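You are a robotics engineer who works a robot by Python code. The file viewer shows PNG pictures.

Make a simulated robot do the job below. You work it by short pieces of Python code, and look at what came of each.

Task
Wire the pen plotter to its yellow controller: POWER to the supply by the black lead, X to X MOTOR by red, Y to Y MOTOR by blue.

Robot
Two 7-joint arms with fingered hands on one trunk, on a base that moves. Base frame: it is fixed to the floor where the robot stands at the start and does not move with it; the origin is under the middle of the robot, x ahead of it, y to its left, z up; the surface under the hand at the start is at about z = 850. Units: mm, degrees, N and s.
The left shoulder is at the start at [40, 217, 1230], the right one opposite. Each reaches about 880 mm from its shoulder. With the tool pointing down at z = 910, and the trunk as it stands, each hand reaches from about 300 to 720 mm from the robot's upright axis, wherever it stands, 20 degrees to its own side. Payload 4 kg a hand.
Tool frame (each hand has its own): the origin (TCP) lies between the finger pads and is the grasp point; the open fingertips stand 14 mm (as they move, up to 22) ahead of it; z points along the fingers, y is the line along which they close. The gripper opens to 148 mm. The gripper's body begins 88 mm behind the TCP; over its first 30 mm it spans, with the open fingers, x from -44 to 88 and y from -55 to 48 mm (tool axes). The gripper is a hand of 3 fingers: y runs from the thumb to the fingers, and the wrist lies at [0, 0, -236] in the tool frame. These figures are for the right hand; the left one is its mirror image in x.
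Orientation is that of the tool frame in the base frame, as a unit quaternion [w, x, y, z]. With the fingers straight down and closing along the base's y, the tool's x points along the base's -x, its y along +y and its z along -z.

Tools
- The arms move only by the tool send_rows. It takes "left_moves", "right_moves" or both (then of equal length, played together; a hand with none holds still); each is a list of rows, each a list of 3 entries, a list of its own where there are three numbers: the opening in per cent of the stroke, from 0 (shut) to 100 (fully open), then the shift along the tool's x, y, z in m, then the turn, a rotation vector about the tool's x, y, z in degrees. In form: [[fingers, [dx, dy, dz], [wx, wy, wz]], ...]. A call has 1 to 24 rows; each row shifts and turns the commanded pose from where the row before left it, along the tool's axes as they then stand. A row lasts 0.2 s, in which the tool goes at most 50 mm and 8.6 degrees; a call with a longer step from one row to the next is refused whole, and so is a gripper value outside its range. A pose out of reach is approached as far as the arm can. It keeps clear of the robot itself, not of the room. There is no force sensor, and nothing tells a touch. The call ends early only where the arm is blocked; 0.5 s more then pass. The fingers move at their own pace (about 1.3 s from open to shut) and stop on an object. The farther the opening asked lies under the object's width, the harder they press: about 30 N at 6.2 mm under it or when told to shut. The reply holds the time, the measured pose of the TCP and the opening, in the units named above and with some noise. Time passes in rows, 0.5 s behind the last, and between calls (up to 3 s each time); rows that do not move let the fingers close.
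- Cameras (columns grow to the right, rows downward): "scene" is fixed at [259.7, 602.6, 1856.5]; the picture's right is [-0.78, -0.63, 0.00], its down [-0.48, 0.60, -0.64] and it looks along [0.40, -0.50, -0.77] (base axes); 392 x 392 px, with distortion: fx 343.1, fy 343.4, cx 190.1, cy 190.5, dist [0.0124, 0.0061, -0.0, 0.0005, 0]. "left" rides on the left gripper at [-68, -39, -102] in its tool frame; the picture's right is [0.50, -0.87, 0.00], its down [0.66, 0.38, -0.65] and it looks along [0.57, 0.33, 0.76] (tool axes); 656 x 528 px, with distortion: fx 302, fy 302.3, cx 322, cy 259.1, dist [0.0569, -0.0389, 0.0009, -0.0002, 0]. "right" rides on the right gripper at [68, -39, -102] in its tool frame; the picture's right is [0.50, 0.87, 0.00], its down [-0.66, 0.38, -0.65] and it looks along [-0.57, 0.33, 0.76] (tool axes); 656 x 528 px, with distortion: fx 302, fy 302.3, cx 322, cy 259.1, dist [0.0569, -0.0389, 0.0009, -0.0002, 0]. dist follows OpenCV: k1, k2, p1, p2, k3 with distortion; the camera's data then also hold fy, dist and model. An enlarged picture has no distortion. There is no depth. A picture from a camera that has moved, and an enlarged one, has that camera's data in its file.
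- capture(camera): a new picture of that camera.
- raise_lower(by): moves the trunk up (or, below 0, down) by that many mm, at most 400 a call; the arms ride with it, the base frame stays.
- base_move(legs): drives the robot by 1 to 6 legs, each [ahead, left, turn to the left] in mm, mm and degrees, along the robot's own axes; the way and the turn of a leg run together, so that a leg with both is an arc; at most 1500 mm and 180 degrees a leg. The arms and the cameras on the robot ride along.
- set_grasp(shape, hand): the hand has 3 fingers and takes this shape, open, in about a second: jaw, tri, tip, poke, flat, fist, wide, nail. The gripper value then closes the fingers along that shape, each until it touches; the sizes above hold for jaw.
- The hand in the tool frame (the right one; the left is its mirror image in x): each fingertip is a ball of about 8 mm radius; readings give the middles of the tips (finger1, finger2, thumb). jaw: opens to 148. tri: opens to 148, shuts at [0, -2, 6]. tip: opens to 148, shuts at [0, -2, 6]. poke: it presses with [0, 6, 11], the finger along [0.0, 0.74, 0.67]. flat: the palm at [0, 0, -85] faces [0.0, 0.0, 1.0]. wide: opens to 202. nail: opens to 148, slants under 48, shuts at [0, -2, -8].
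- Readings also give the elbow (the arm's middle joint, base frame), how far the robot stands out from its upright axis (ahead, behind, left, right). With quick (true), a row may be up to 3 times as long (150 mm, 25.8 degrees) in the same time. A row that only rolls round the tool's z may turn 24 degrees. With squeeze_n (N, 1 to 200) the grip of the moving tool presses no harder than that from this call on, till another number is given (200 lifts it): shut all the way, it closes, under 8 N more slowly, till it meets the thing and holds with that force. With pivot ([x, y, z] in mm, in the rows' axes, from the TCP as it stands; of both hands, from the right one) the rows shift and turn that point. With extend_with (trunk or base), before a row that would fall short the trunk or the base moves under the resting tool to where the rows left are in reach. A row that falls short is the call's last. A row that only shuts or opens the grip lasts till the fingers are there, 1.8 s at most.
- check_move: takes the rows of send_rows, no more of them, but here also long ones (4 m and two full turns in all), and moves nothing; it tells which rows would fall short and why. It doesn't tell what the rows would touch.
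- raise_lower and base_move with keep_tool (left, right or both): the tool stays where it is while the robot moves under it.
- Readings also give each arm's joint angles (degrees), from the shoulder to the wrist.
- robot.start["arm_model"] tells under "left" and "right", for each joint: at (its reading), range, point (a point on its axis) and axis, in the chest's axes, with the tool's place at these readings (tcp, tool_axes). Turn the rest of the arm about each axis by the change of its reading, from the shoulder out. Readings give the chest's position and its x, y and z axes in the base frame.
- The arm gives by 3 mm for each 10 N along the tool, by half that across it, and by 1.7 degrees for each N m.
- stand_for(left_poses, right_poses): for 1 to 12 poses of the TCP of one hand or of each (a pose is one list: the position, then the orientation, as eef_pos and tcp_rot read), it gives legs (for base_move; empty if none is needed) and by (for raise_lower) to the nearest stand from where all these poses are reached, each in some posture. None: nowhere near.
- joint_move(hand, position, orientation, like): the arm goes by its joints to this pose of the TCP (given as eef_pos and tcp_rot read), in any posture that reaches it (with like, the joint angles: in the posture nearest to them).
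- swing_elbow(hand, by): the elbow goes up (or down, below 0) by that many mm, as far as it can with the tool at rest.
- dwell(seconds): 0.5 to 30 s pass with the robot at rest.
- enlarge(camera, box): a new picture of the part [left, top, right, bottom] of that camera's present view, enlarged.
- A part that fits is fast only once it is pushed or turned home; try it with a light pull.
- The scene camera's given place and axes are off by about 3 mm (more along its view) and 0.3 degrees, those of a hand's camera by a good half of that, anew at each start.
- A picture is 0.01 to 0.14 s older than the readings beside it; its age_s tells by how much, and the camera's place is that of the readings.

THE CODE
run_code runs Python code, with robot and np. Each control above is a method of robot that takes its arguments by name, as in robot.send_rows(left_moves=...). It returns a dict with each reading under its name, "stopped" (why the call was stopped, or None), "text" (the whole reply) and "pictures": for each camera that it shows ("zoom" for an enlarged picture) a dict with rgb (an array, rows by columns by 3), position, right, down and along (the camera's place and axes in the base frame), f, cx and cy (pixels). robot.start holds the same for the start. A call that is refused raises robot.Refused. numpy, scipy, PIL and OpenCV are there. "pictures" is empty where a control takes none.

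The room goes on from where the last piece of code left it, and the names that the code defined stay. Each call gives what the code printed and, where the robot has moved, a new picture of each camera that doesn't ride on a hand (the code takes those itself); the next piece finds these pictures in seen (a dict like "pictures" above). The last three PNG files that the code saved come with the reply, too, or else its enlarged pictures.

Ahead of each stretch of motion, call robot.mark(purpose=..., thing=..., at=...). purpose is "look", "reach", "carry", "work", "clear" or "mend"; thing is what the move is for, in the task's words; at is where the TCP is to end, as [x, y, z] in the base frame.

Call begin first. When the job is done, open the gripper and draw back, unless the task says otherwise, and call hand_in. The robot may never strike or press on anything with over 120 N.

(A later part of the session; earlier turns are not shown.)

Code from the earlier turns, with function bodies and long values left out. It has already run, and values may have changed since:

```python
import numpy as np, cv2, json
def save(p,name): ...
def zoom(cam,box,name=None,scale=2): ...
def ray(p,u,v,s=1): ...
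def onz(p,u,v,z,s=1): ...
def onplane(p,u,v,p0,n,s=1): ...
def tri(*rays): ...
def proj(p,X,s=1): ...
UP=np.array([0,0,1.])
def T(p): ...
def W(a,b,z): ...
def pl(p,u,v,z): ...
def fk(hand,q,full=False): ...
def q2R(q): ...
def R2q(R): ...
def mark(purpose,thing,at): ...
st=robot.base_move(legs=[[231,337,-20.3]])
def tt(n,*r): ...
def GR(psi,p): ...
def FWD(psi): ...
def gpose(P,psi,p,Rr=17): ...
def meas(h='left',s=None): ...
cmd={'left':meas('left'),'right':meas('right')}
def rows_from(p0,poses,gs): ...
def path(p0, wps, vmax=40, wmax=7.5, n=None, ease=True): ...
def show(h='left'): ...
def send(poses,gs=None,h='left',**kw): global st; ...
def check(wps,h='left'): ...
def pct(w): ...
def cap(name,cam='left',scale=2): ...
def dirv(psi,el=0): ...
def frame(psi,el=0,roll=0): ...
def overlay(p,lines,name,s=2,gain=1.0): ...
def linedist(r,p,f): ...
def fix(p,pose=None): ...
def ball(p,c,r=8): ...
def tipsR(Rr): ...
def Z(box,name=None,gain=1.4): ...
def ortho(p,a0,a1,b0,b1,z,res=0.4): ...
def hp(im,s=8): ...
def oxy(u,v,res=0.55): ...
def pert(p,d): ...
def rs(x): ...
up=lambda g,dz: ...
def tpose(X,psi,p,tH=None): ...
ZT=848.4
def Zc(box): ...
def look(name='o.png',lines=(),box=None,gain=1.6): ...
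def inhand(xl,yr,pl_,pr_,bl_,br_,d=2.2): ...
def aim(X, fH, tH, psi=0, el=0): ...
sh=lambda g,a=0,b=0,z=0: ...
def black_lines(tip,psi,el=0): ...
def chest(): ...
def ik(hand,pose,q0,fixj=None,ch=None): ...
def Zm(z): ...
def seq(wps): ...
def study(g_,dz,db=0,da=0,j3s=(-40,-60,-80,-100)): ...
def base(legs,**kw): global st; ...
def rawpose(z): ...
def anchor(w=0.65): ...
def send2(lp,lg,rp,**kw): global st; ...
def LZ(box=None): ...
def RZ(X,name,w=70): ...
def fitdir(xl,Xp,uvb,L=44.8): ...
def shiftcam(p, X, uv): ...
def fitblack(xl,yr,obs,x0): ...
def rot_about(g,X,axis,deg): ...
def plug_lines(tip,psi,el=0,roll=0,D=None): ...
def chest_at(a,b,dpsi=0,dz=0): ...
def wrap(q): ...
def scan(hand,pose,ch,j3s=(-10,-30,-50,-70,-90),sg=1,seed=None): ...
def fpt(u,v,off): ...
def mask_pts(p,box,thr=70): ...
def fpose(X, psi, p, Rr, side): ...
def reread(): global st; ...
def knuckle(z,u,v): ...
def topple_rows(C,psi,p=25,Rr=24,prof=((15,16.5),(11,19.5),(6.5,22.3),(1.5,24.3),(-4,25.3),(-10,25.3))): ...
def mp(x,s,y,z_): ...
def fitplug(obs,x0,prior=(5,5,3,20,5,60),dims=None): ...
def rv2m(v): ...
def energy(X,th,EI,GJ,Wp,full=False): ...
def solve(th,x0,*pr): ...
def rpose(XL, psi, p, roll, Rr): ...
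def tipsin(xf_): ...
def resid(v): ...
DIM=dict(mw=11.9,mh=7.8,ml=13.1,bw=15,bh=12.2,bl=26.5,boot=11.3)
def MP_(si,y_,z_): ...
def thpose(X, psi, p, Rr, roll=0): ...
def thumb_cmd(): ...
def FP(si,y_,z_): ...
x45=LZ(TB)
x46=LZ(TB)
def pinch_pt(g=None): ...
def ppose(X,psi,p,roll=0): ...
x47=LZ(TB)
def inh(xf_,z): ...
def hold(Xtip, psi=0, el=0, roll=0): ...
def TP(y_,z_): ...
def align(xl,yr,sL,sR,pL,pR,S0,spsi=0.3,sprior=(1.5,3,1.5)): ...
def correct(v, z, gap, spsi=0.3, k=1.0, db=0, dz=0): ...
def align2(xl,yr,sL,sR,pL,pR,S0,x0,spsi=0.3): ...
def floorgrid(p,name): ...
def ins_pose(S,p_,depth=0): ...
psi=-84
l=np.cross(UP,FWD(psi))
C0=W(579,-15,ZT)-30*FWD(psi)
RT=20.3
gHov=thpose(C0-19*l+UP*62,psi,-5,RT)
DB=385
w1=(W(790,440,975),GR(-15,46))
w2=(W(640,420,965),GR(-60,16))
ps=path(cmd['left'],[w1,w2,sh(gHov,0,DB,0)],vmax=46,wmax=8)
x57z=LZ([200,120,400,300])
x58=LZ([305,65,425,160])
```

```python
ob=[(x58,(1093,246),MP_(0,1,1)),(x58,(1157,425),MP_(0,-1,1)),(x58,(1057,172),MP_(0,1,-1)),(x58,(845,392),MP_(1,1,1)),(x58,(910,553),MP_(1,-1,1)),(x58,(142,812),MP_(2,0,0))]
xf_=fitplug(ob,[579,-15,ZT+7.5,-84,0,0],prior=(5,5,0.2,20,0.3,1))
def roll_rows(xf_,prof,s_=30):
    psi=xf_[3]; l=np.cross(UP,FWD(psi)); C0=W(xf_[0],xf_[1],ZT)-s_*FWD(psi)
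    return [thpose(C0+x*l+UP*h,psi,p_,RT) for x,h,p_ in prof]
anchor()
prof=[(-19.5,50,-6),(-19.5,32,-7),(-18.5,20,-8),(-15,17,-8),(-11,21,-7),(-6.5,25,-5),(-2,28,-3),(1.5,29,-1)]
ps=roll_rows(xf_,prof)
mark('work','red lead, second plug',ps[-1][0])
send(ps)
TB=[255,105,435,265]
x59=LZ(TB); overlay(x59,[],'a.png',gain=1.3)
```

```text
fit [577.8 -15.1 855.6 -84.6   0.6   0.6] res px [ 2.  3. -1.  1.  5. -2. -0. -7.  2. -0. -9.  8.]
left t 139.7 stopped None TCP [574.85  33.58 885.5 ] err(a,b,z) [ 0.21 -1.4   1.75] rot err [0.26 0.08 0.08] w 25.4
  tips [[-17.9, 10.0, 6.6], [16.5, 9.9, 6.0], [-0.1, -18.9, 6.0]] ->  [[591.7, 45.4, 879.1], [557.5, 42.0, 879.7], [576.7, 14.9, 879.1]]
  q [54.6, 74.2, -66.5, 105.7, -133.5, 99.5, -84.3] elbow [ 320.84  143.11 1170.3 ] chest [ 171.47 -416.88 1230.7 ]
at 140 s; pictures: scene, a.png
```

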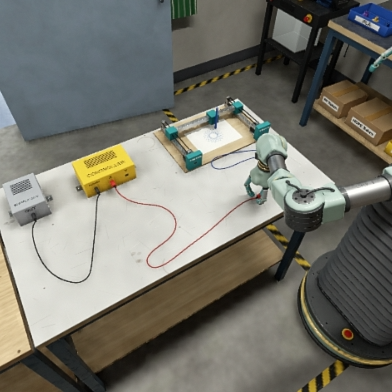

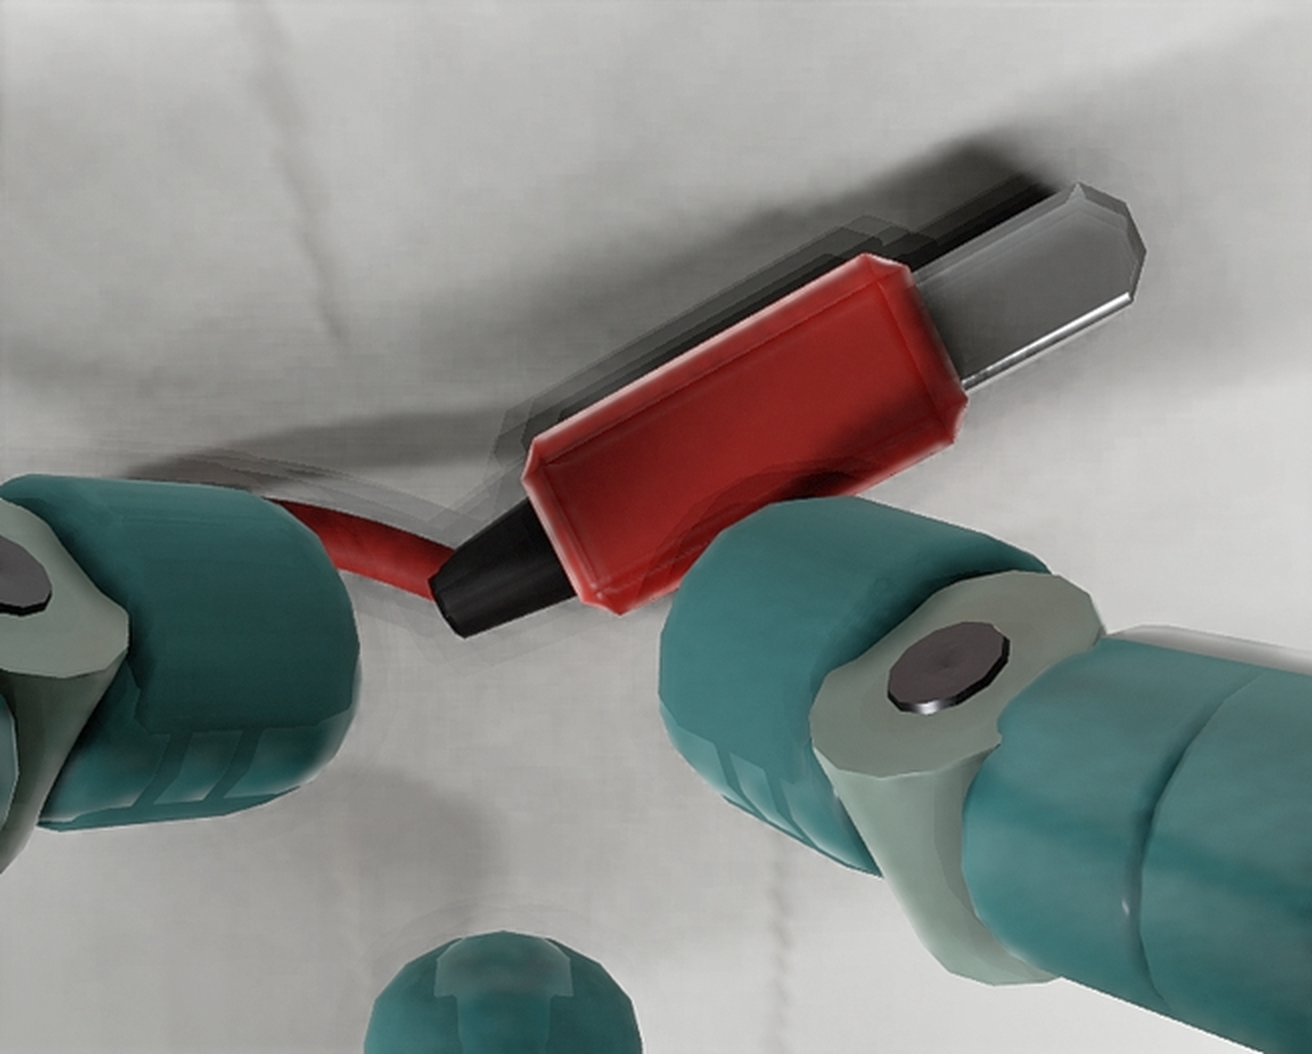

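```python
import inspect
print(xf_,RT,TB)
x59=LZ(TB)
```

```text
[577.84 -15.13 855.61 -84.63   0.59   0.59] 20.3 [255, 105, 435, 265]
at 140 s; pictures: 386_zoom.png
```

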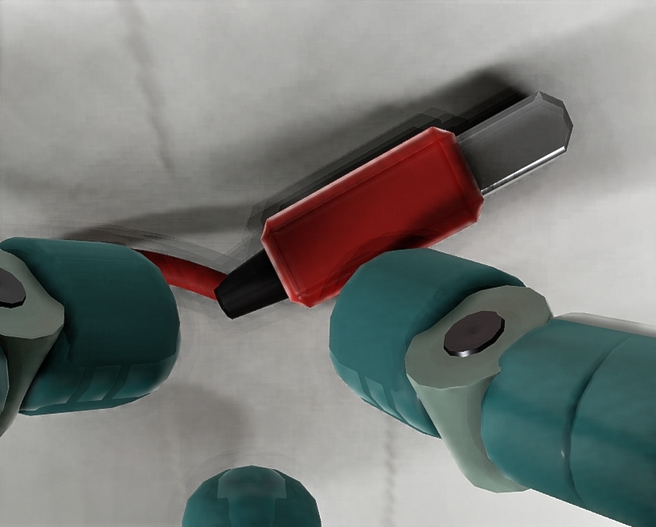

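```python
obs=[(x59,(1080,183),MP_(0,1,1)),(x59,(1131,301),MP_(0,-1,1)),(x59,(915,273),MP_(1,1,1)),(x59,(966,393),MP_(1,-1,1)),(x59,(447,607),MP_(2,0,0))]
xg=fitplug(obs,[581,-15,857,-84.6,0,-35],prior=(5,5,1.5,10,5,30))
tipsin(xg)
print(T(thumb_cmd()))
overlay(x59,plug_lines(W(*xg[:3]),*xg[3:],D=dict(DIM,mw=7.7,mh=11.8,bw=12.2,bh=15)),'a.png',gain=1.2)
print(DIM)
```

```text
fit [587.2 -15.9 857.3 -84.3  -2.8 -28.9] res px [-0.  1.  1.  0. -1.  3.  0. -4.  0. -0.]
L plug frame: back 61.5 left 0.2 up 21.6 | level: x 10.6 h 30.7 (axis h 11.9)
R plug frame: back 61.6 left -30.2 up 5.5 | level: x -23.8 h 31.3 (axis h 11.9)
T plug frame: back 32.8 left -16.2 up 14.1 | level: x -7.3 h 30.7 (axis h 10.5)
[576.52  14.88 877.4 ]
{'mw': 11.9, 'mh': 7.8, 'ml': 13.1, 'bw': 15, 'bh': 12.2, 'bl': 26.5, 'boot': 11.3}
at 140 s; pictures: a.png
```

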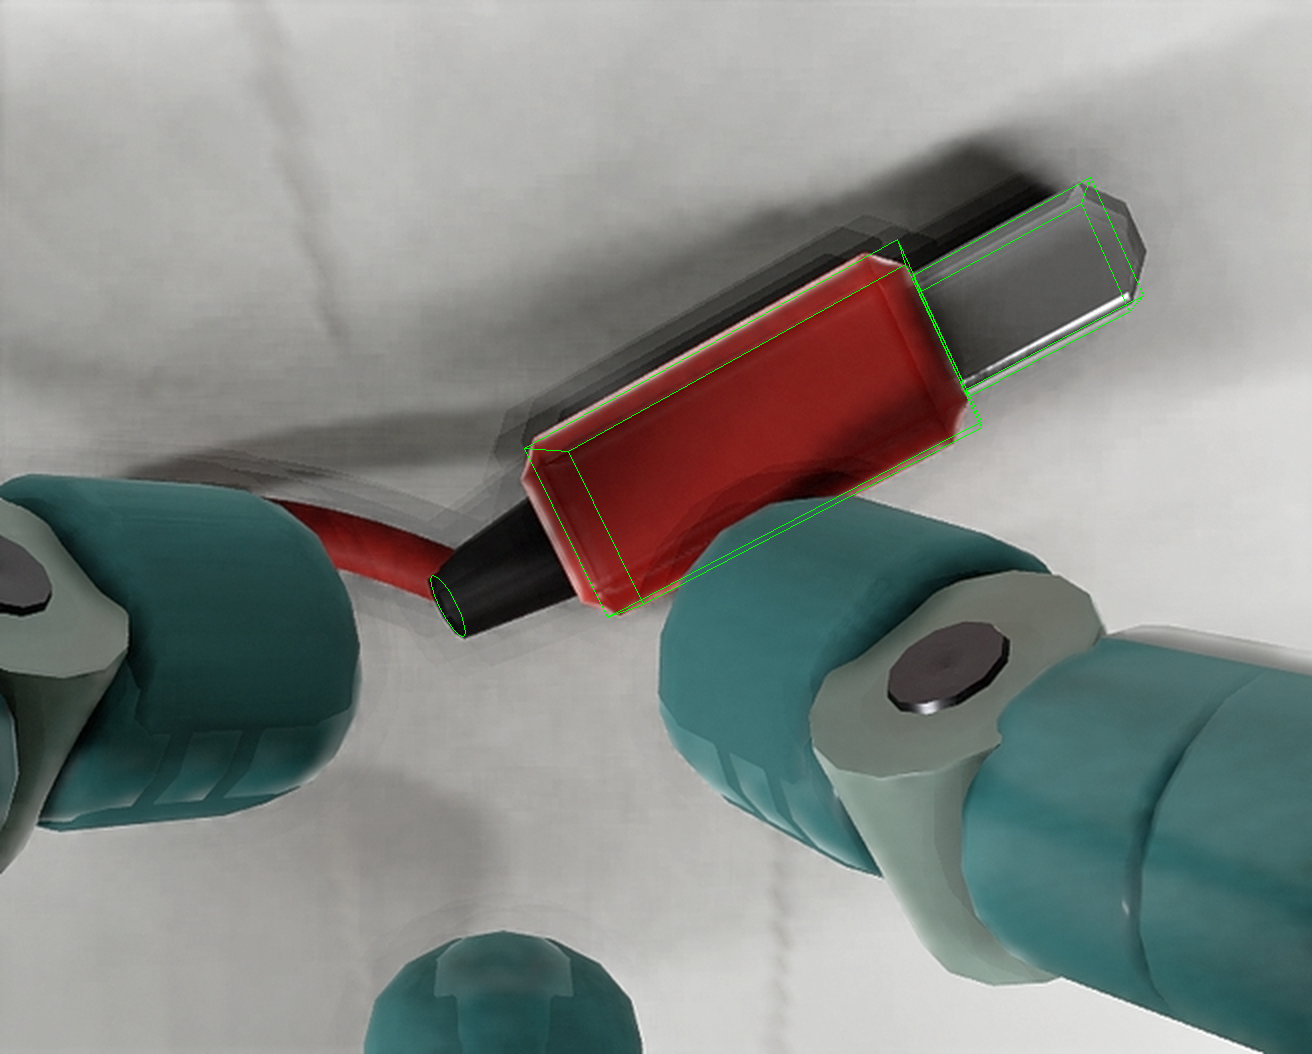

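```python
prof=[(5.5,28.5,0),(9.5,27.2,2),(13.5,25.2,4),(17,23.3,6)]
ps=roll_rows(xf_,prof)
mark('work','red lead second plug',ps[-1][0])
send(ps)
x60=LZ(TB)
```

```text
left t 141.1 stopped None TCP [590.57  33.77 878.3 ] err(a,b,z) [ 0.56 -3.28  2.75] rot err [ 0.01 -0.1  -0.04] w 25.4
  tips [[-17.9, 10.0, 6.6], [16.5, 9.9, 6.0], [-0.1, -18.9, 6.0]] ->  [[607.5, 44.7, 870.7], [573.3, 41.4, 871.3], [592.5, 14.4, 874.3]]
  q [52.4, 73.6, -63.9, 98.5, -124.3, 93.5, -89.9] elbow [ 322.63  139.72 1163.  ] chest [ 171.41 -417.01 1230.7 ]
at 141 s; pictures: scene, 388_zoom.png
```

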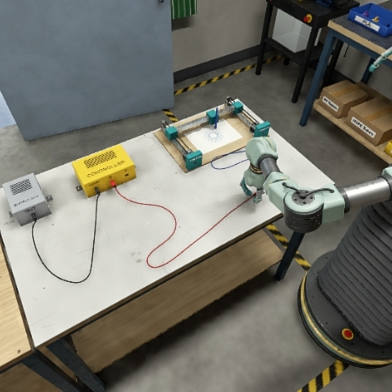

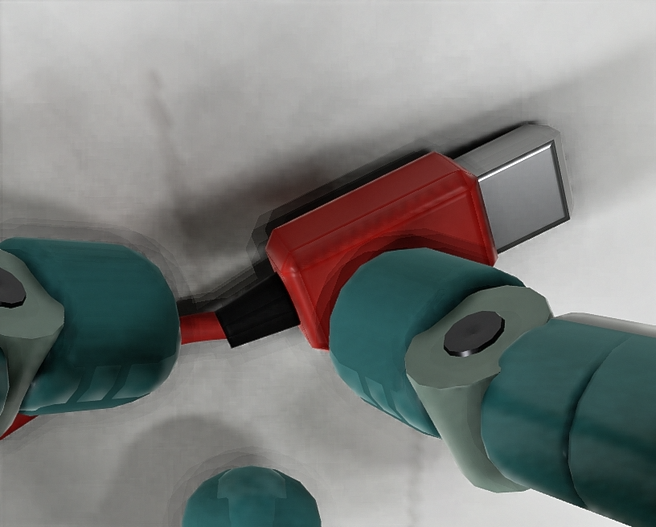

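```python
obs=[(x60,(1108,280),FP(0,1,1)),(x60,(1137,436),FP(0,-1,1)),(x60,(957,357),FP(1,1,1)),(x60,(998,503),FP(1,-1,1)),(x60,(448,660),FP(2,0,0))]
xg=fitplug(obs,[595,-15,854.5,-84.6,0,0],prior=(5,5,1.0,10,5,10))
tipsin(xg)
print(T(thumb_cmd()))
overlay(x60,plug_lines(W(*xg[:3]),*xg[3:]),'a.png',gain=1.2)
```

```text
fit [596.3 -17.8 853.1 -91.6  -6.7   5.8] res px [ 4. -1.  4. -2. -2.  0. -5.  4.  0.  0.]
L plug frame: back 64.4 left 10.4 up 9.1 | level: x 9.4 h 22.3 (axis h 12.3)
R plug frame: back 60.3 left -23.5 up 13.6 | level: x -24.7 h 22.9 (axis h 11.8)
T plug frame: back 34.4 left -3.0 up 17.7 | level: x -4.8 h 25.9 (axis h 8.7)
[591.96  16.33 871.7 ]
at 141 s; pictures: a.png
```

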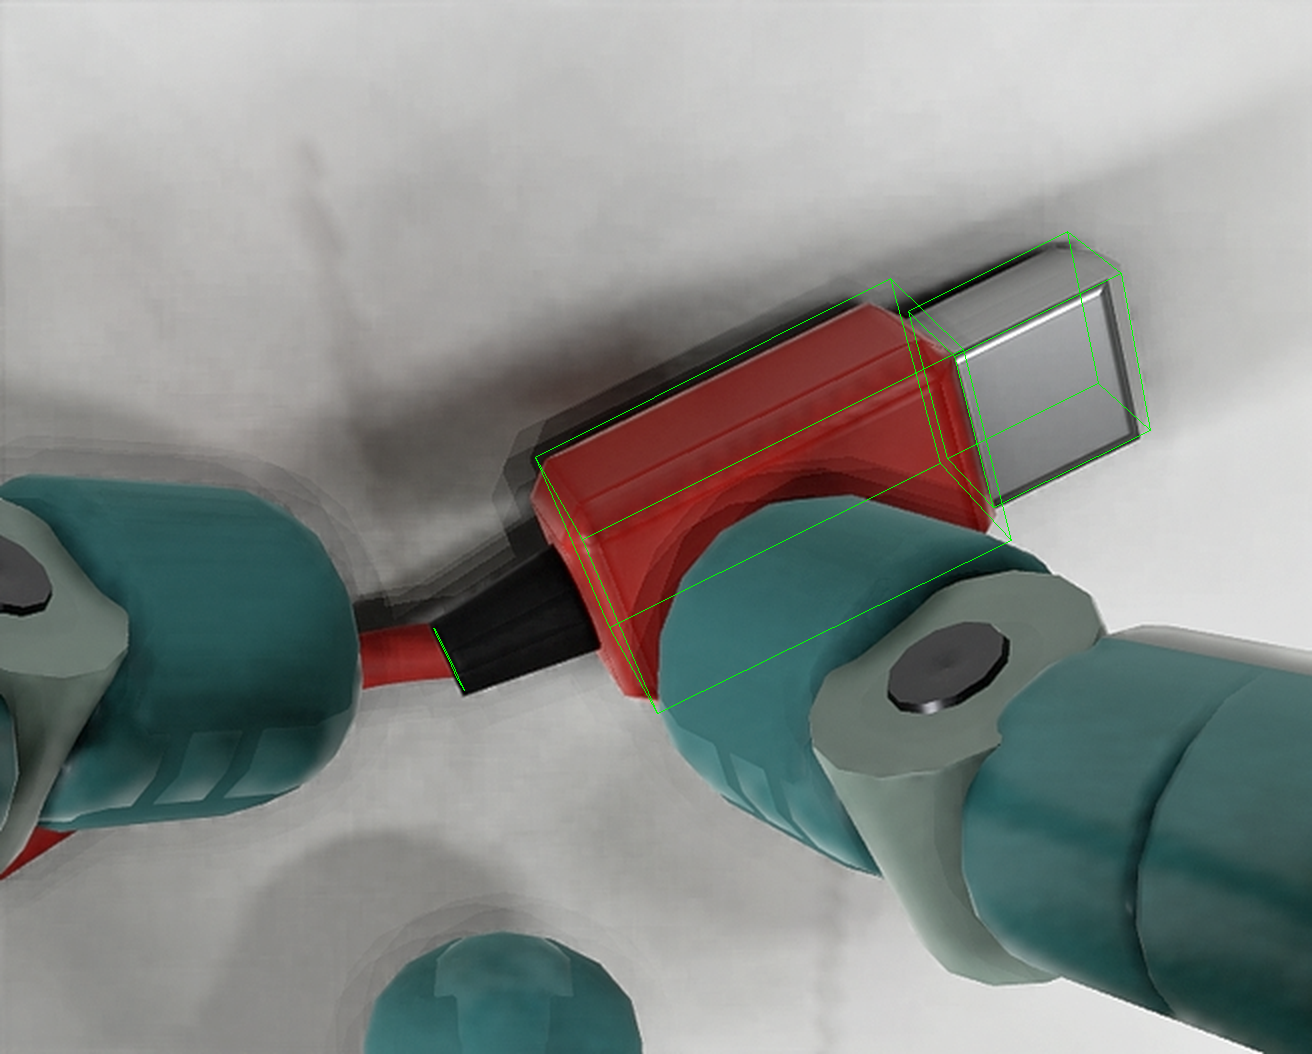

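```python
import linecache
psi=-91.0; l=np.cross(UP,FWD(psi)); f_=FWD(psi); XT=thumb_cmd()
prof=[(1.0,0.3,3.5,-86,9),(2.2,0.0,8.5,-87.5,13),(3.3,-0.7,14,-89,17),(3.9,-1.4,18.5,-90.5,21)]
ps=[thpose(XT+x*l+UP*h+f_*fo,ps_,p_,RT) for x,h,fo,ps_,p_ in prof]
check(ps)
mark('reach','red lead, second plug',ps[-1][0])
send(ps)
PB=[250,140,420,290]
x61=LZ(PB); overlay(x61,[],'a.png',gain=1.4)
```

```text
every row is in reach
left fingertips at the last pose, as now bent (base frame): [[584.0, -192.0, 861.0], [552.0, -179.0, 861.0], [557.0, -211.0, 872.0]]
left t 142.5 stopped None TCP [597.64  16.77 870.3 ] err(a,b,z) [ 1.92 -2.09  1.67] rot err [-0.07 -0.08  0.29] w 25.4
  tips [[-17.9, 10.0, 6.6], [16.5, 9.9, 6.0], [-0.1, -18.9, 6.0]] ->  [[615.6, 23.7, 860.6], [581.2, 23.9, 861.1], [597.7, -3.0, 871.5]]
  q [48.6, 72.3, -60.7, 88.1, -106.5, 88.9, -107.2] elbow [ 322.99  136.76 1151.2 ] chest [ 171.62 -416.71 1230.7 ]
at 142 s; pictures: scene, a.png
```

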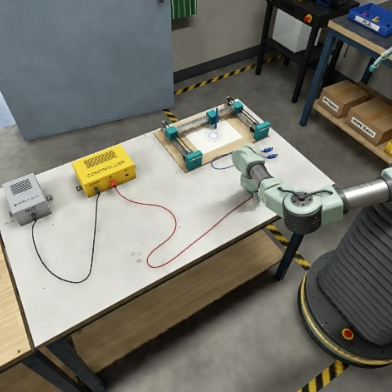

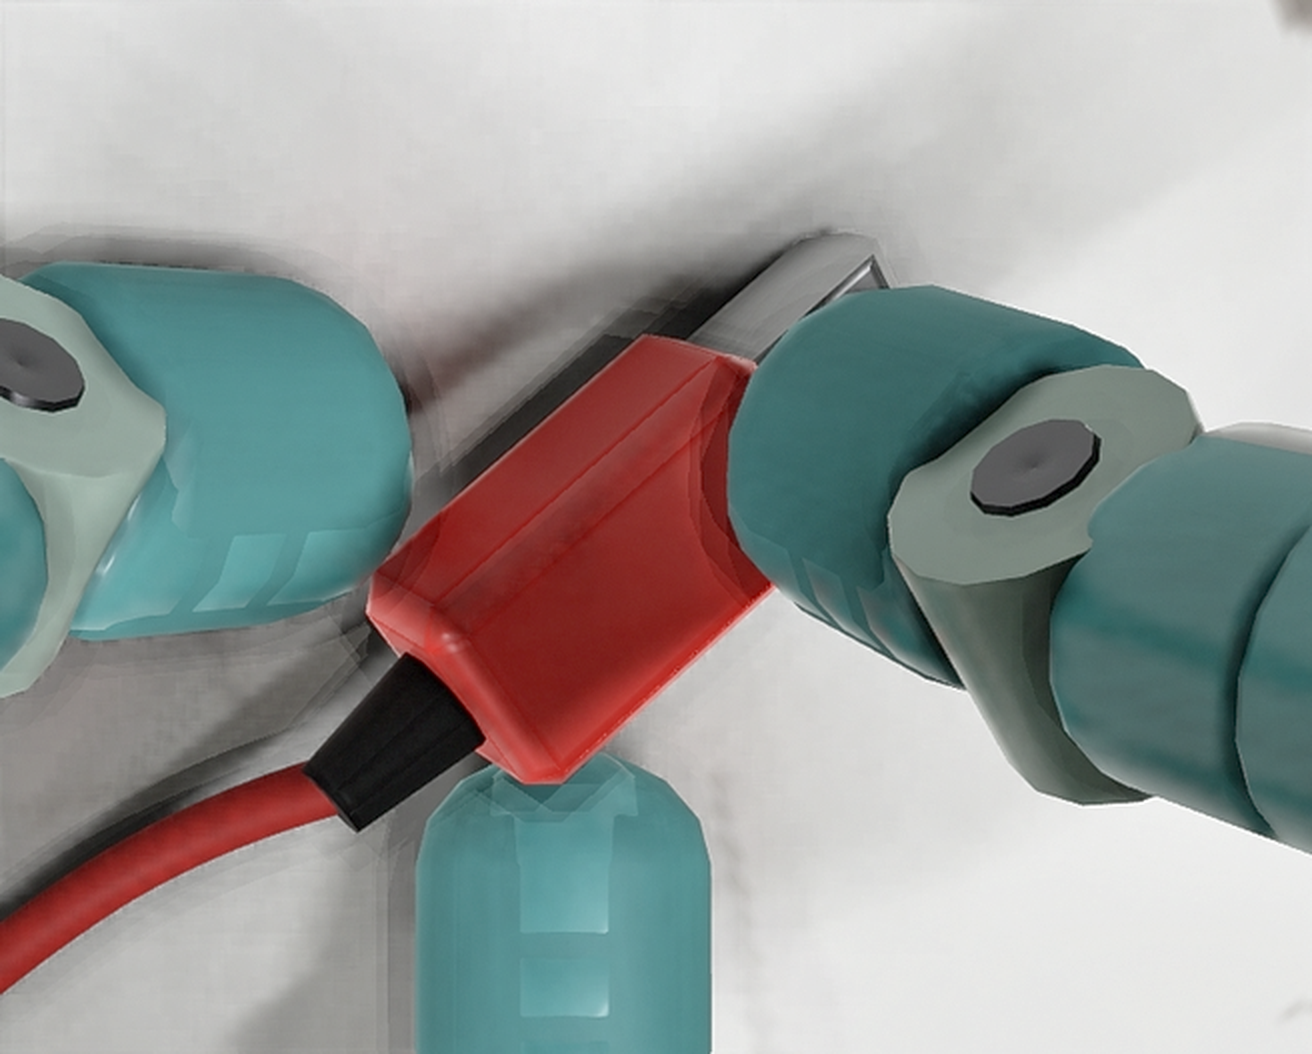

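```python
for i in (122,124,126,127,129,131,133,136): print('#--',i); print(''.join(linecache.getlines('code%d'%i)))
overlay(x45,[],'b.png',gain=1.4); overlay(x46,[],'c.png',gain=1.4)
```

```text
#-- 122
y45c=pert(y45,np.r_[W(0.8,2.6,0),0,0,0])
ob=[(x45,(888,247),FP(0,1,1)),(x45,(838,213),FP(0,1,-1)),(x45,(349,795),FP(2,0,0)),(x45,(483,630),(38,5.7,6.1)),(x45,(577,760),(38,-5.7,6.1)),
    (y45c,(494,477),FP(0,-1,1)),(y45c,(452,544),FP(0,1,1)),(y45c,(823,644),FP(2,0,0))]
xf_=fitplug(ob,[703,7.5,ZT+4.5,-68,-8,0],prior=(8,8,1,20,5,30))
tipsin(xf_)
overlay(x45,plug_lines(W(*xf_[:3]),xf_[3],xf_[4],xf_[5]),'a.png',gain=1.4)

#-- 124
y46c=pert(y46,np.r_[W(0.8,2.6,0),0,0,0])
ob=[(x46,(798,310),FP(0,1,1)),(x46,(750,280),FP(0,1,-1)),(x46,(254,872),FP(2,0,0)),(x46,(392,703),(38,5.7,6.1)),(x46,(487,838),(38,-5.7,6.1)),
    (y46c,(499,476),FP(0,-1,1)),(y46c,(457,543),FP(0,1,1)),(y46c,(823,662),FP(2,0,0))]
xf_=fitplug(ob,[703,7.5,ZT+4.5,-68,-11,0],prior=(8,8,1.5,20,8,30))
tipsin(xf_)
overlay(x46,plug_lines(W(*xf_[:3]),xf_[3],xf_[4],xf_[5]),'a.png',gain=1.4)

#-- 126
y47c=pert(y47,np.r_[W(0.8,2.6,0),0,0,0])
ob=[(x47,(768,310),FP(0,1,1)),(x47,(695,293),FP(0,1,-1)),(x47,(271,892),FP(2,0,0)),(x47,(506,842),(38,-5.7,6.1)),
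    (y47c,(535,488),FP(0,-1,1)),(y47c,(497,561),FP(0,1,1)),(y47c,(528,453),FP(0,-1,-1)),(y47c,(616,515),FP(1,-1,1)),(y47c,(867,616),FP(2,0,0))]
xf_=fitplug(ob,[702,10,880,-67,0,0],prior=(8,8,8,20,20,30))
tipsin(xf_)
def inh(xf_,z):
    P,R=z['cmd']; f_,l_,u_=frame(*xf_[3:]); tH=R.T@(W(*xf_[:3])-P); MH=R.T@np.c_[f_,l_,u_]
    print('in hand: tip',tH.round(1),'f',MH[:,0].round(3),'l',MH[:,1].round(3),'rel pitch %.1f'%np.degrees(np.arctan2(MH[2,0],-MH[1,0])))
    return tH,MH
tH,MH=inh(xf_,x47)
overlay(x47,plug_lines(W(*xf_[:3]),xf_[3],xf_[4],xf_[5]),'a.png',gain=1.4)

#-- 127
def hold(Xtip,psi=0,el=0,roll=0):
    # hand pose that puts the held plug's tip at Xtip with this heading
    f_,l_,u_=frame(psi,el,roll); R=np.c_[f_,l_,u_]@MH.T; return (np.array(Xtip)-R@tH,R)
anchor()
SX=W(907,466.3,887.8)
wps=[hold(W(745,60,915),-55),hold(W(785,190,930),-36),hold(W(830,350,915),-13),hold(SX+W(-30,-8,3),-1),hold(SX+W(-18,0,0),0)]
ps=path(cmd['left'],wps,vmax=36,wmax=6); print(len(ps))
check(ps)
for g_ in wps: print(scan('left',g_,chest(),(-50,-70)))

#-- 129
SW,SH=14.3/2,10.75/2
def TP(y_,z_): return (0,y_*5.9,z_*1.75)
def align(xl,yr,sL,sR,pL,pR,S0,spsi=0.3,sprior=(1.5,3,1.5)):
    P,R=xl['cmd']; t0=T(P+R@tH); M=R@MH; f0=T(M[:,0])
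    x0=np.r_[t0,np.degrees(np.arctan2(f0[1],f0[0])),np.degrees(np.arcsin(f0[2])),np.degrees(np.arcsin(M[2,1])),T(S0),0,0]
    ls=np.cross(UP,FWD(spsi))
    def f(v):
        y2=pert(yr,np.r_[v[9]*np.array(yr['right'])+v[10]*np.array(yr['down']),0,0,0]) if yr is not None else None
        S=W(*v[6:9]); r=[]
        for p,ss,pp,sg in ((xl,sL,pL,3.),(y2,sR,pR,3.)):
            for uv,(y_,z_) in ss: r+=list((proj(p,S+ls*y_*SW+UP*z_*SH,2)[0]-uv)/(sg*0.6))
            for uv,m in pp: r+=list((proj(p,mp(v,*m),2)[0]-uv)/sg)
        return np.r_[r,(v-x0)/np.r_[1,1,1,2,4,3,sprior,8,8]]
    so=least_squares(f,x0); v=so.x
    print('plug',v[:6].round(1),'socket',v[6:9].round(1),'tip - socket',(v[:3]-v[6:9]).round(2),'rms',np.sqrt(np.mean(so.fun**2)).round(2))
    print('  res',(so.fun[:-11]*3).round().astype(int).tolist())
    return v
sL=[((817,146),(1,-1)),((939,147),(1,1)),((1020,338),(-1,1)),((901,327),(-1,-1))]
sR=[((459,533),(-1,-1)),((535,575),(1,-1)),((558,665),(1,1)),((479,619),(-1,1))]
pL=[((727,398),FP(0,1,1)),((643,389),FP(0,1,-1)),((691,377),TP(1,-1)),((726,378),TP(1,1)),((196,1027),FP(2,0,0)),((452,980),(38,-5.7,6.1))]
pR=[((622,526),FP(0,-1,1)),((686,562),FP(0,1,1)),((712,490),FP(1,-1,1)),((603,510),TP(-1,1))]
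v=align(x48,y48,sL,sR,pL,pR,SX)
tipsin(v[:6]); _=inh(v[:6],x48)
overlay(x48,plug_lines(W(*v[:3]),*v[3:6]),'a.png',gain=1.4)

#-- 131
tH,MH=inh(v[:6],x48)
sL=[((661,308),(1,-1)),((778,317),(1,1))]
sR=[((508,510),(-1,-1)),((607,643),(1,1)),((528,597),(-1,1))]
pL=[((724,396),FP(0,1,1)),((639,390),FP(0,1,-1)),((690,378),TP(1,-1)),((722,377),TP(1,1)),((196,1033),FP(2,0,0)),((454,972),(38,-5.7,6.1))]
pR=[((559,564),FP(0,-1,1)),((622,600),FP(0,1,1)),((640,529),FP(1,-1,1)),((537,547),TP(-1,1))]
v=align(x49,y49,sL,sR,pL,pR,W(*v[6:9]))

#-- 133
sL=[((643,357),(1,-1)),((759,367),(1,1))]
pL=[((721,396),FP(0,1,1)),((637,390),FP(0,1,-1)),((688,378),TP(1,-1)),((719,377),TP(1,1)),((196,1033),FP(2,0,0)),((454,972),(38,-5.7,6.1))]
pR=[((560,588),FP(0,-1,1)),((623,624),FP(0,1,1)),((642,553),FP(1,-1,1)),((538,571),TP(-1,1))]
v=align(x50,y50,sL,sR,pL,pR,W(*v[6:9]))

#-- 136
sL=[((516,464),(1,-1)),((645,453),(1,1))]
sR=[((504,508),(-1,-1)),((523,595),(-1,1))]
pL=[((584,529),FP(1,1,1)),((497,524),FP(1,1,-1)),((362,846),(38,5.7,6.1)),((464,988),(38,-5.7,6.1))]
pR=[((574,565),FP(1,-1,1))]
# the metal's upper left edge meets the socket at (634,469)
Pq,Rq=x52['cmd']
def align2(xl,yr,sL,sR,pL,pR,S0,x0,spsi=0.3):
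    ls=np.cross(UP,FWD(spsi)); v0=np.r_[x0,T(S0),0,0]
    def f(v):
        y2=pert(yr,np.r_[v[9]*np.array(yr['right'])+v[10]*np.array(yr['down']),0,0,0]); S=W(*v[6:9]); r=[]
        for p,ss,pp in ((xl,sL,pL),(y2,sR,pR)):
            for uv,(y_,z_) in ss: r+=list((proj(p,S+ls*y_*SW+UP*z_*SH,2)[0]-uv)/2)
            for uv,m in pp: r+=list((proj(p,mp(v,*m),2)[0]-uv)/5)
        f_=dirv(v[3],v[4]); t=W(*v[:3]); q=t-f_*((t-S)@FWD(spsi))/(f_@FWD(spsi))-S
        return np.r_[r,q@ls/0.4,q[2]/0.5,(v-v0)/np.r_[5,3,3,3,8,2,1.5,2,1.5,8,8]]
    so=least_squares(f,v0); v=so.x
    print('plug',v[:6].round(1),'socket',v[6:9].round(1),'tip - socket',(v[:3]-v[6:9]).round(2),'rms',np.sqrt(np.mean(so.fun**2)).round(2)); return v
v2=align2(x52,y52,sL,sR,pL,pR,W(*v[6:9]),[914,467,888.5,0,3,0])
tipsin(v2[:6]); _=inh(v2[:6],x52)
at 142 s; pictures: b.png, c.png
```

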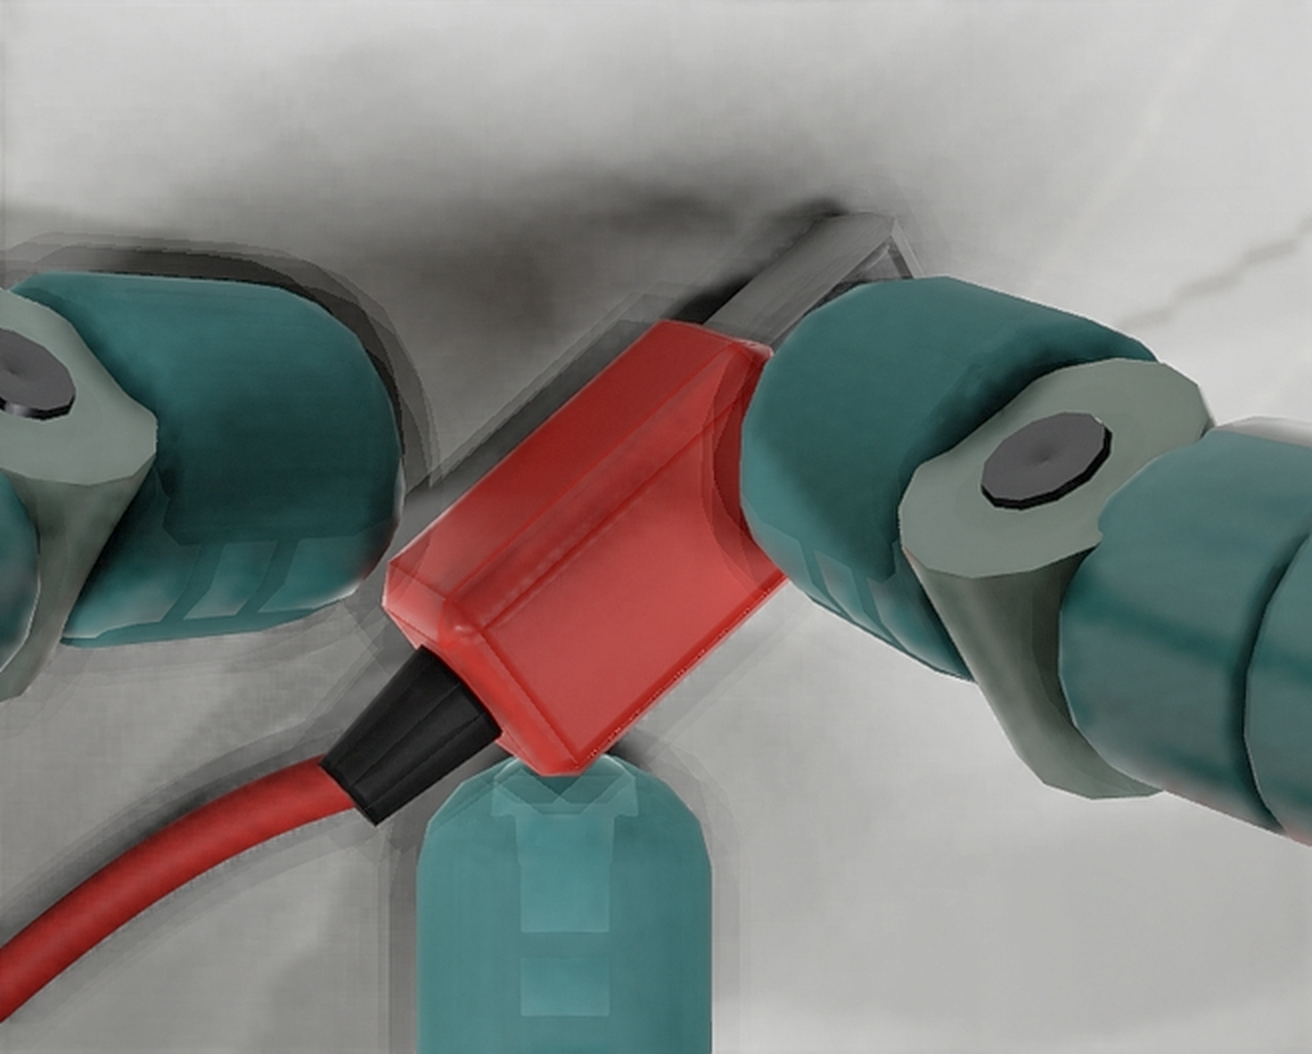

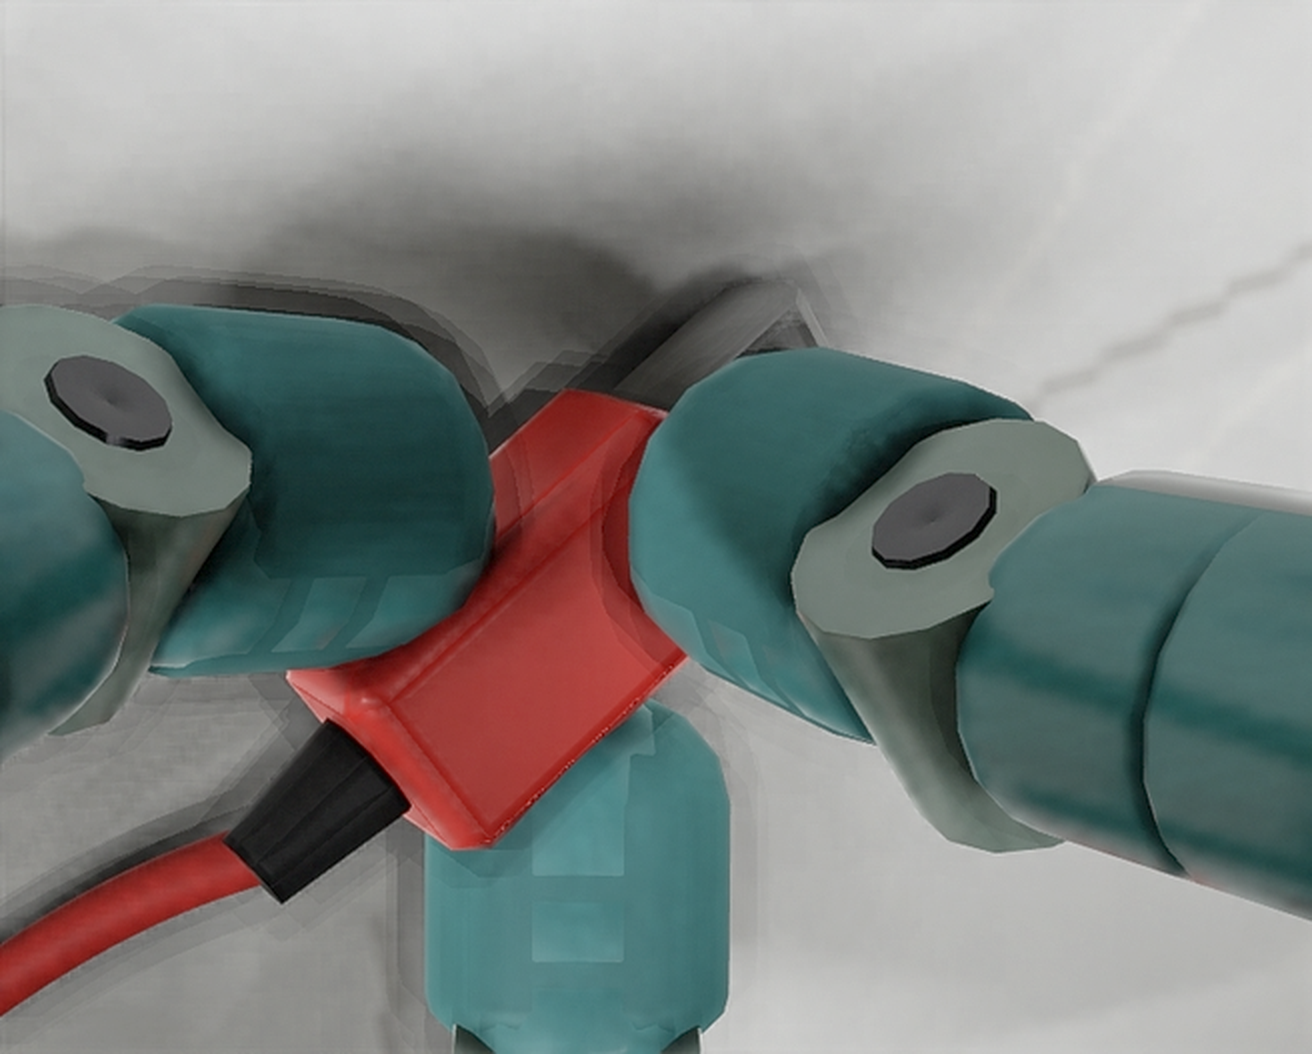

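```python
psi=-90.5; f_=FWD(psi); P0,R0_=cmd['left']
Xp=P0+R0_@np.array([0,RT/2,6.])
ps=[gpose(Xp+f_*2.3+UP*-0.7,psi,20.5,RT),gpose(Xp+f_*4.6+UP*-1.4,psi,20,RT)]
send(ps+[ps[-1]],[pct(25),pct(25),pct(4)],squeeze_n=8)
x62=LZ(PB); overlay(x62,[],'a.png',gain=1.4)
```

```text
left t 144.5 stopped None TCP [596.23  12.51 868.9 ] err(a,b,z) [ 0.56 -1.59  1.8 ] rot err [ 0.01 -0.14  0.22] w 18.8
  tips [[-14.0, 6.4, 5.7], [12.6, 5.9, 4.7], [-0.3, -13.3, 3.7]] ->  [[610.3, 16.5, 861.4], [583.7, 16.5, 862.4], [596.5, -1.3, 870.0]]
  q [48.5, 72.2, -60.9, 89.7, -107.9, 88.4, -105.1] elbow [ 322.99  136.76 1151.2 ] chest [ 171.37 -416.91 1230.8 ]
at 145 s; pictures: scene, a.png
```

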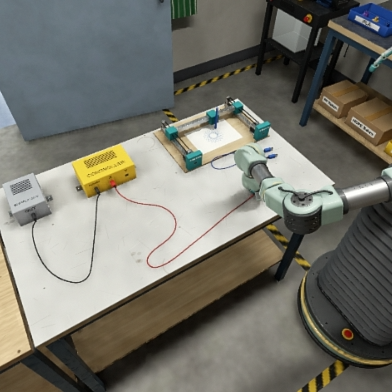

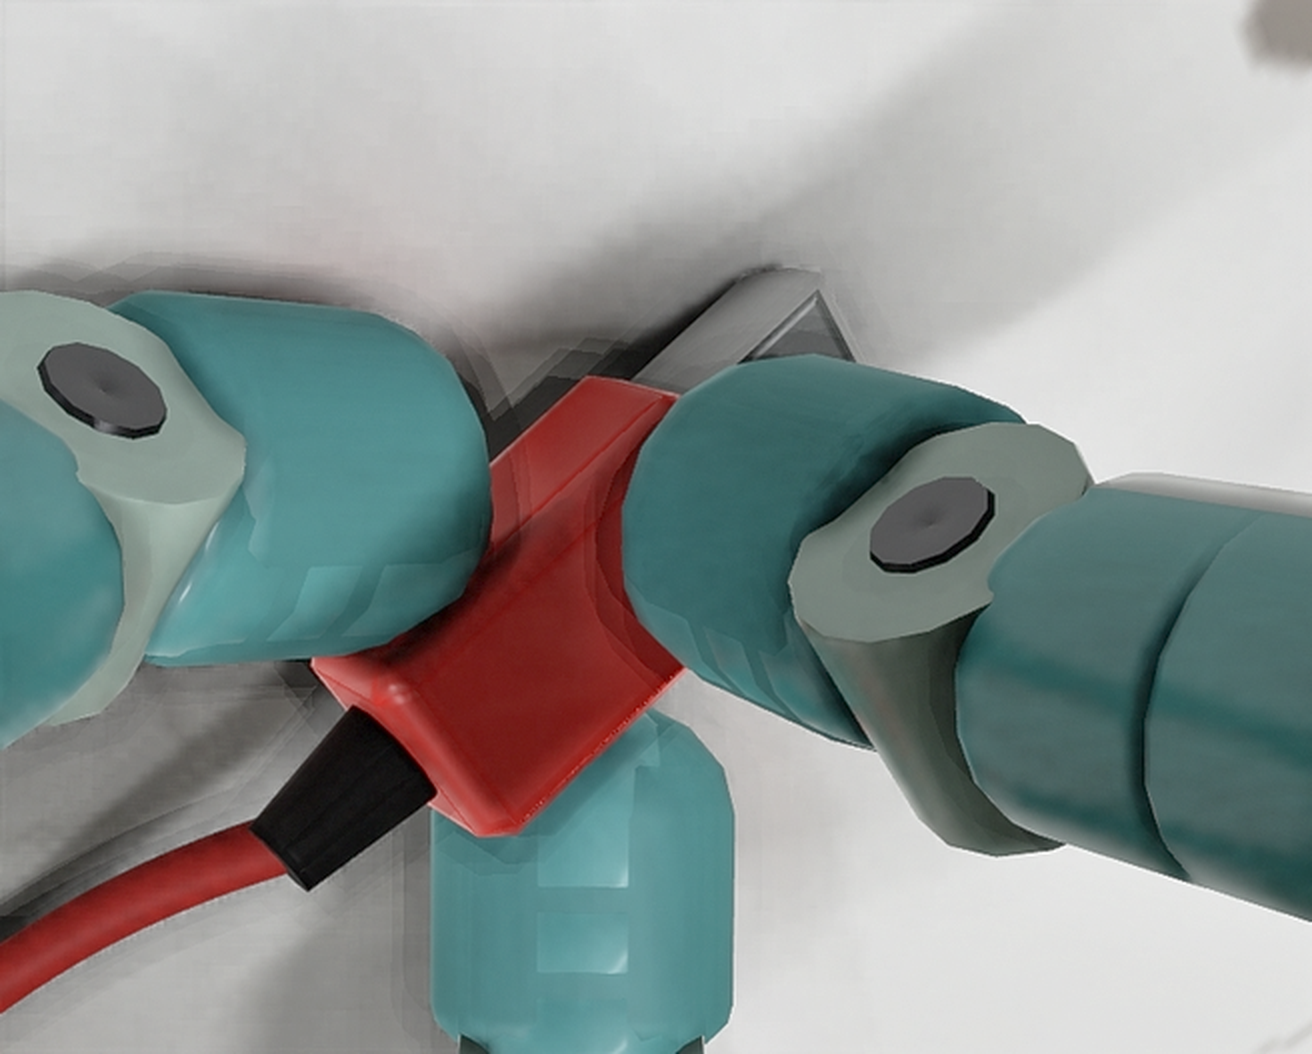

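```python
Xp=pinch_pt()
ps=[ppose(Xp+UP*dz,psi,p_) for dz,p_ in [(0.5,25),(3,31),(9,37),(19,41),(28,42)]]
SXM=W(835,-200,886.5)
mark('carry','red lead to X MOTOR',SXM+W(-30,0,10))
send(ps,pct(4),squeeze_n=14)
x63=LZ(PB); overlay(x63,[],'a.png',gain=1.4)
overlay(x47,[],'b.png',gain=1.4)
print({k:v for k,v in st.items() if 'stand' in k or 'out' in k})
```

```text
left t 146.1 stopped None TCP [596.37  15.02 897.4 ] err(a,b,z) [ 0.67 -2.08  1.03] rot err [0.16 0.19 0.11] w 17.4
  tips [[-12.0, 7.4, 5.5], [12.6, 5.9, 4.7], [-0.1, -12.0, 3.6]] ->  [[608.3, 16.8, 888.3], [583.8, 16.4, 890.0], [596.4, 3.7, 902.7]]
  q [46.2, 71.1, -57.5, 72.1, -87.0, 97.8, -130.1] elbow [ 326.1   135.57 1143.1 ] chest [ 171.43 -416.78 1230.7 ]
{"left joints allow a turn about the tool's z of": [40.0, -300.0], 'stands out': [521.0, 276.0, 651.0, 446.0]}
at 146 s; pictures: scene, a.png, b.png
```

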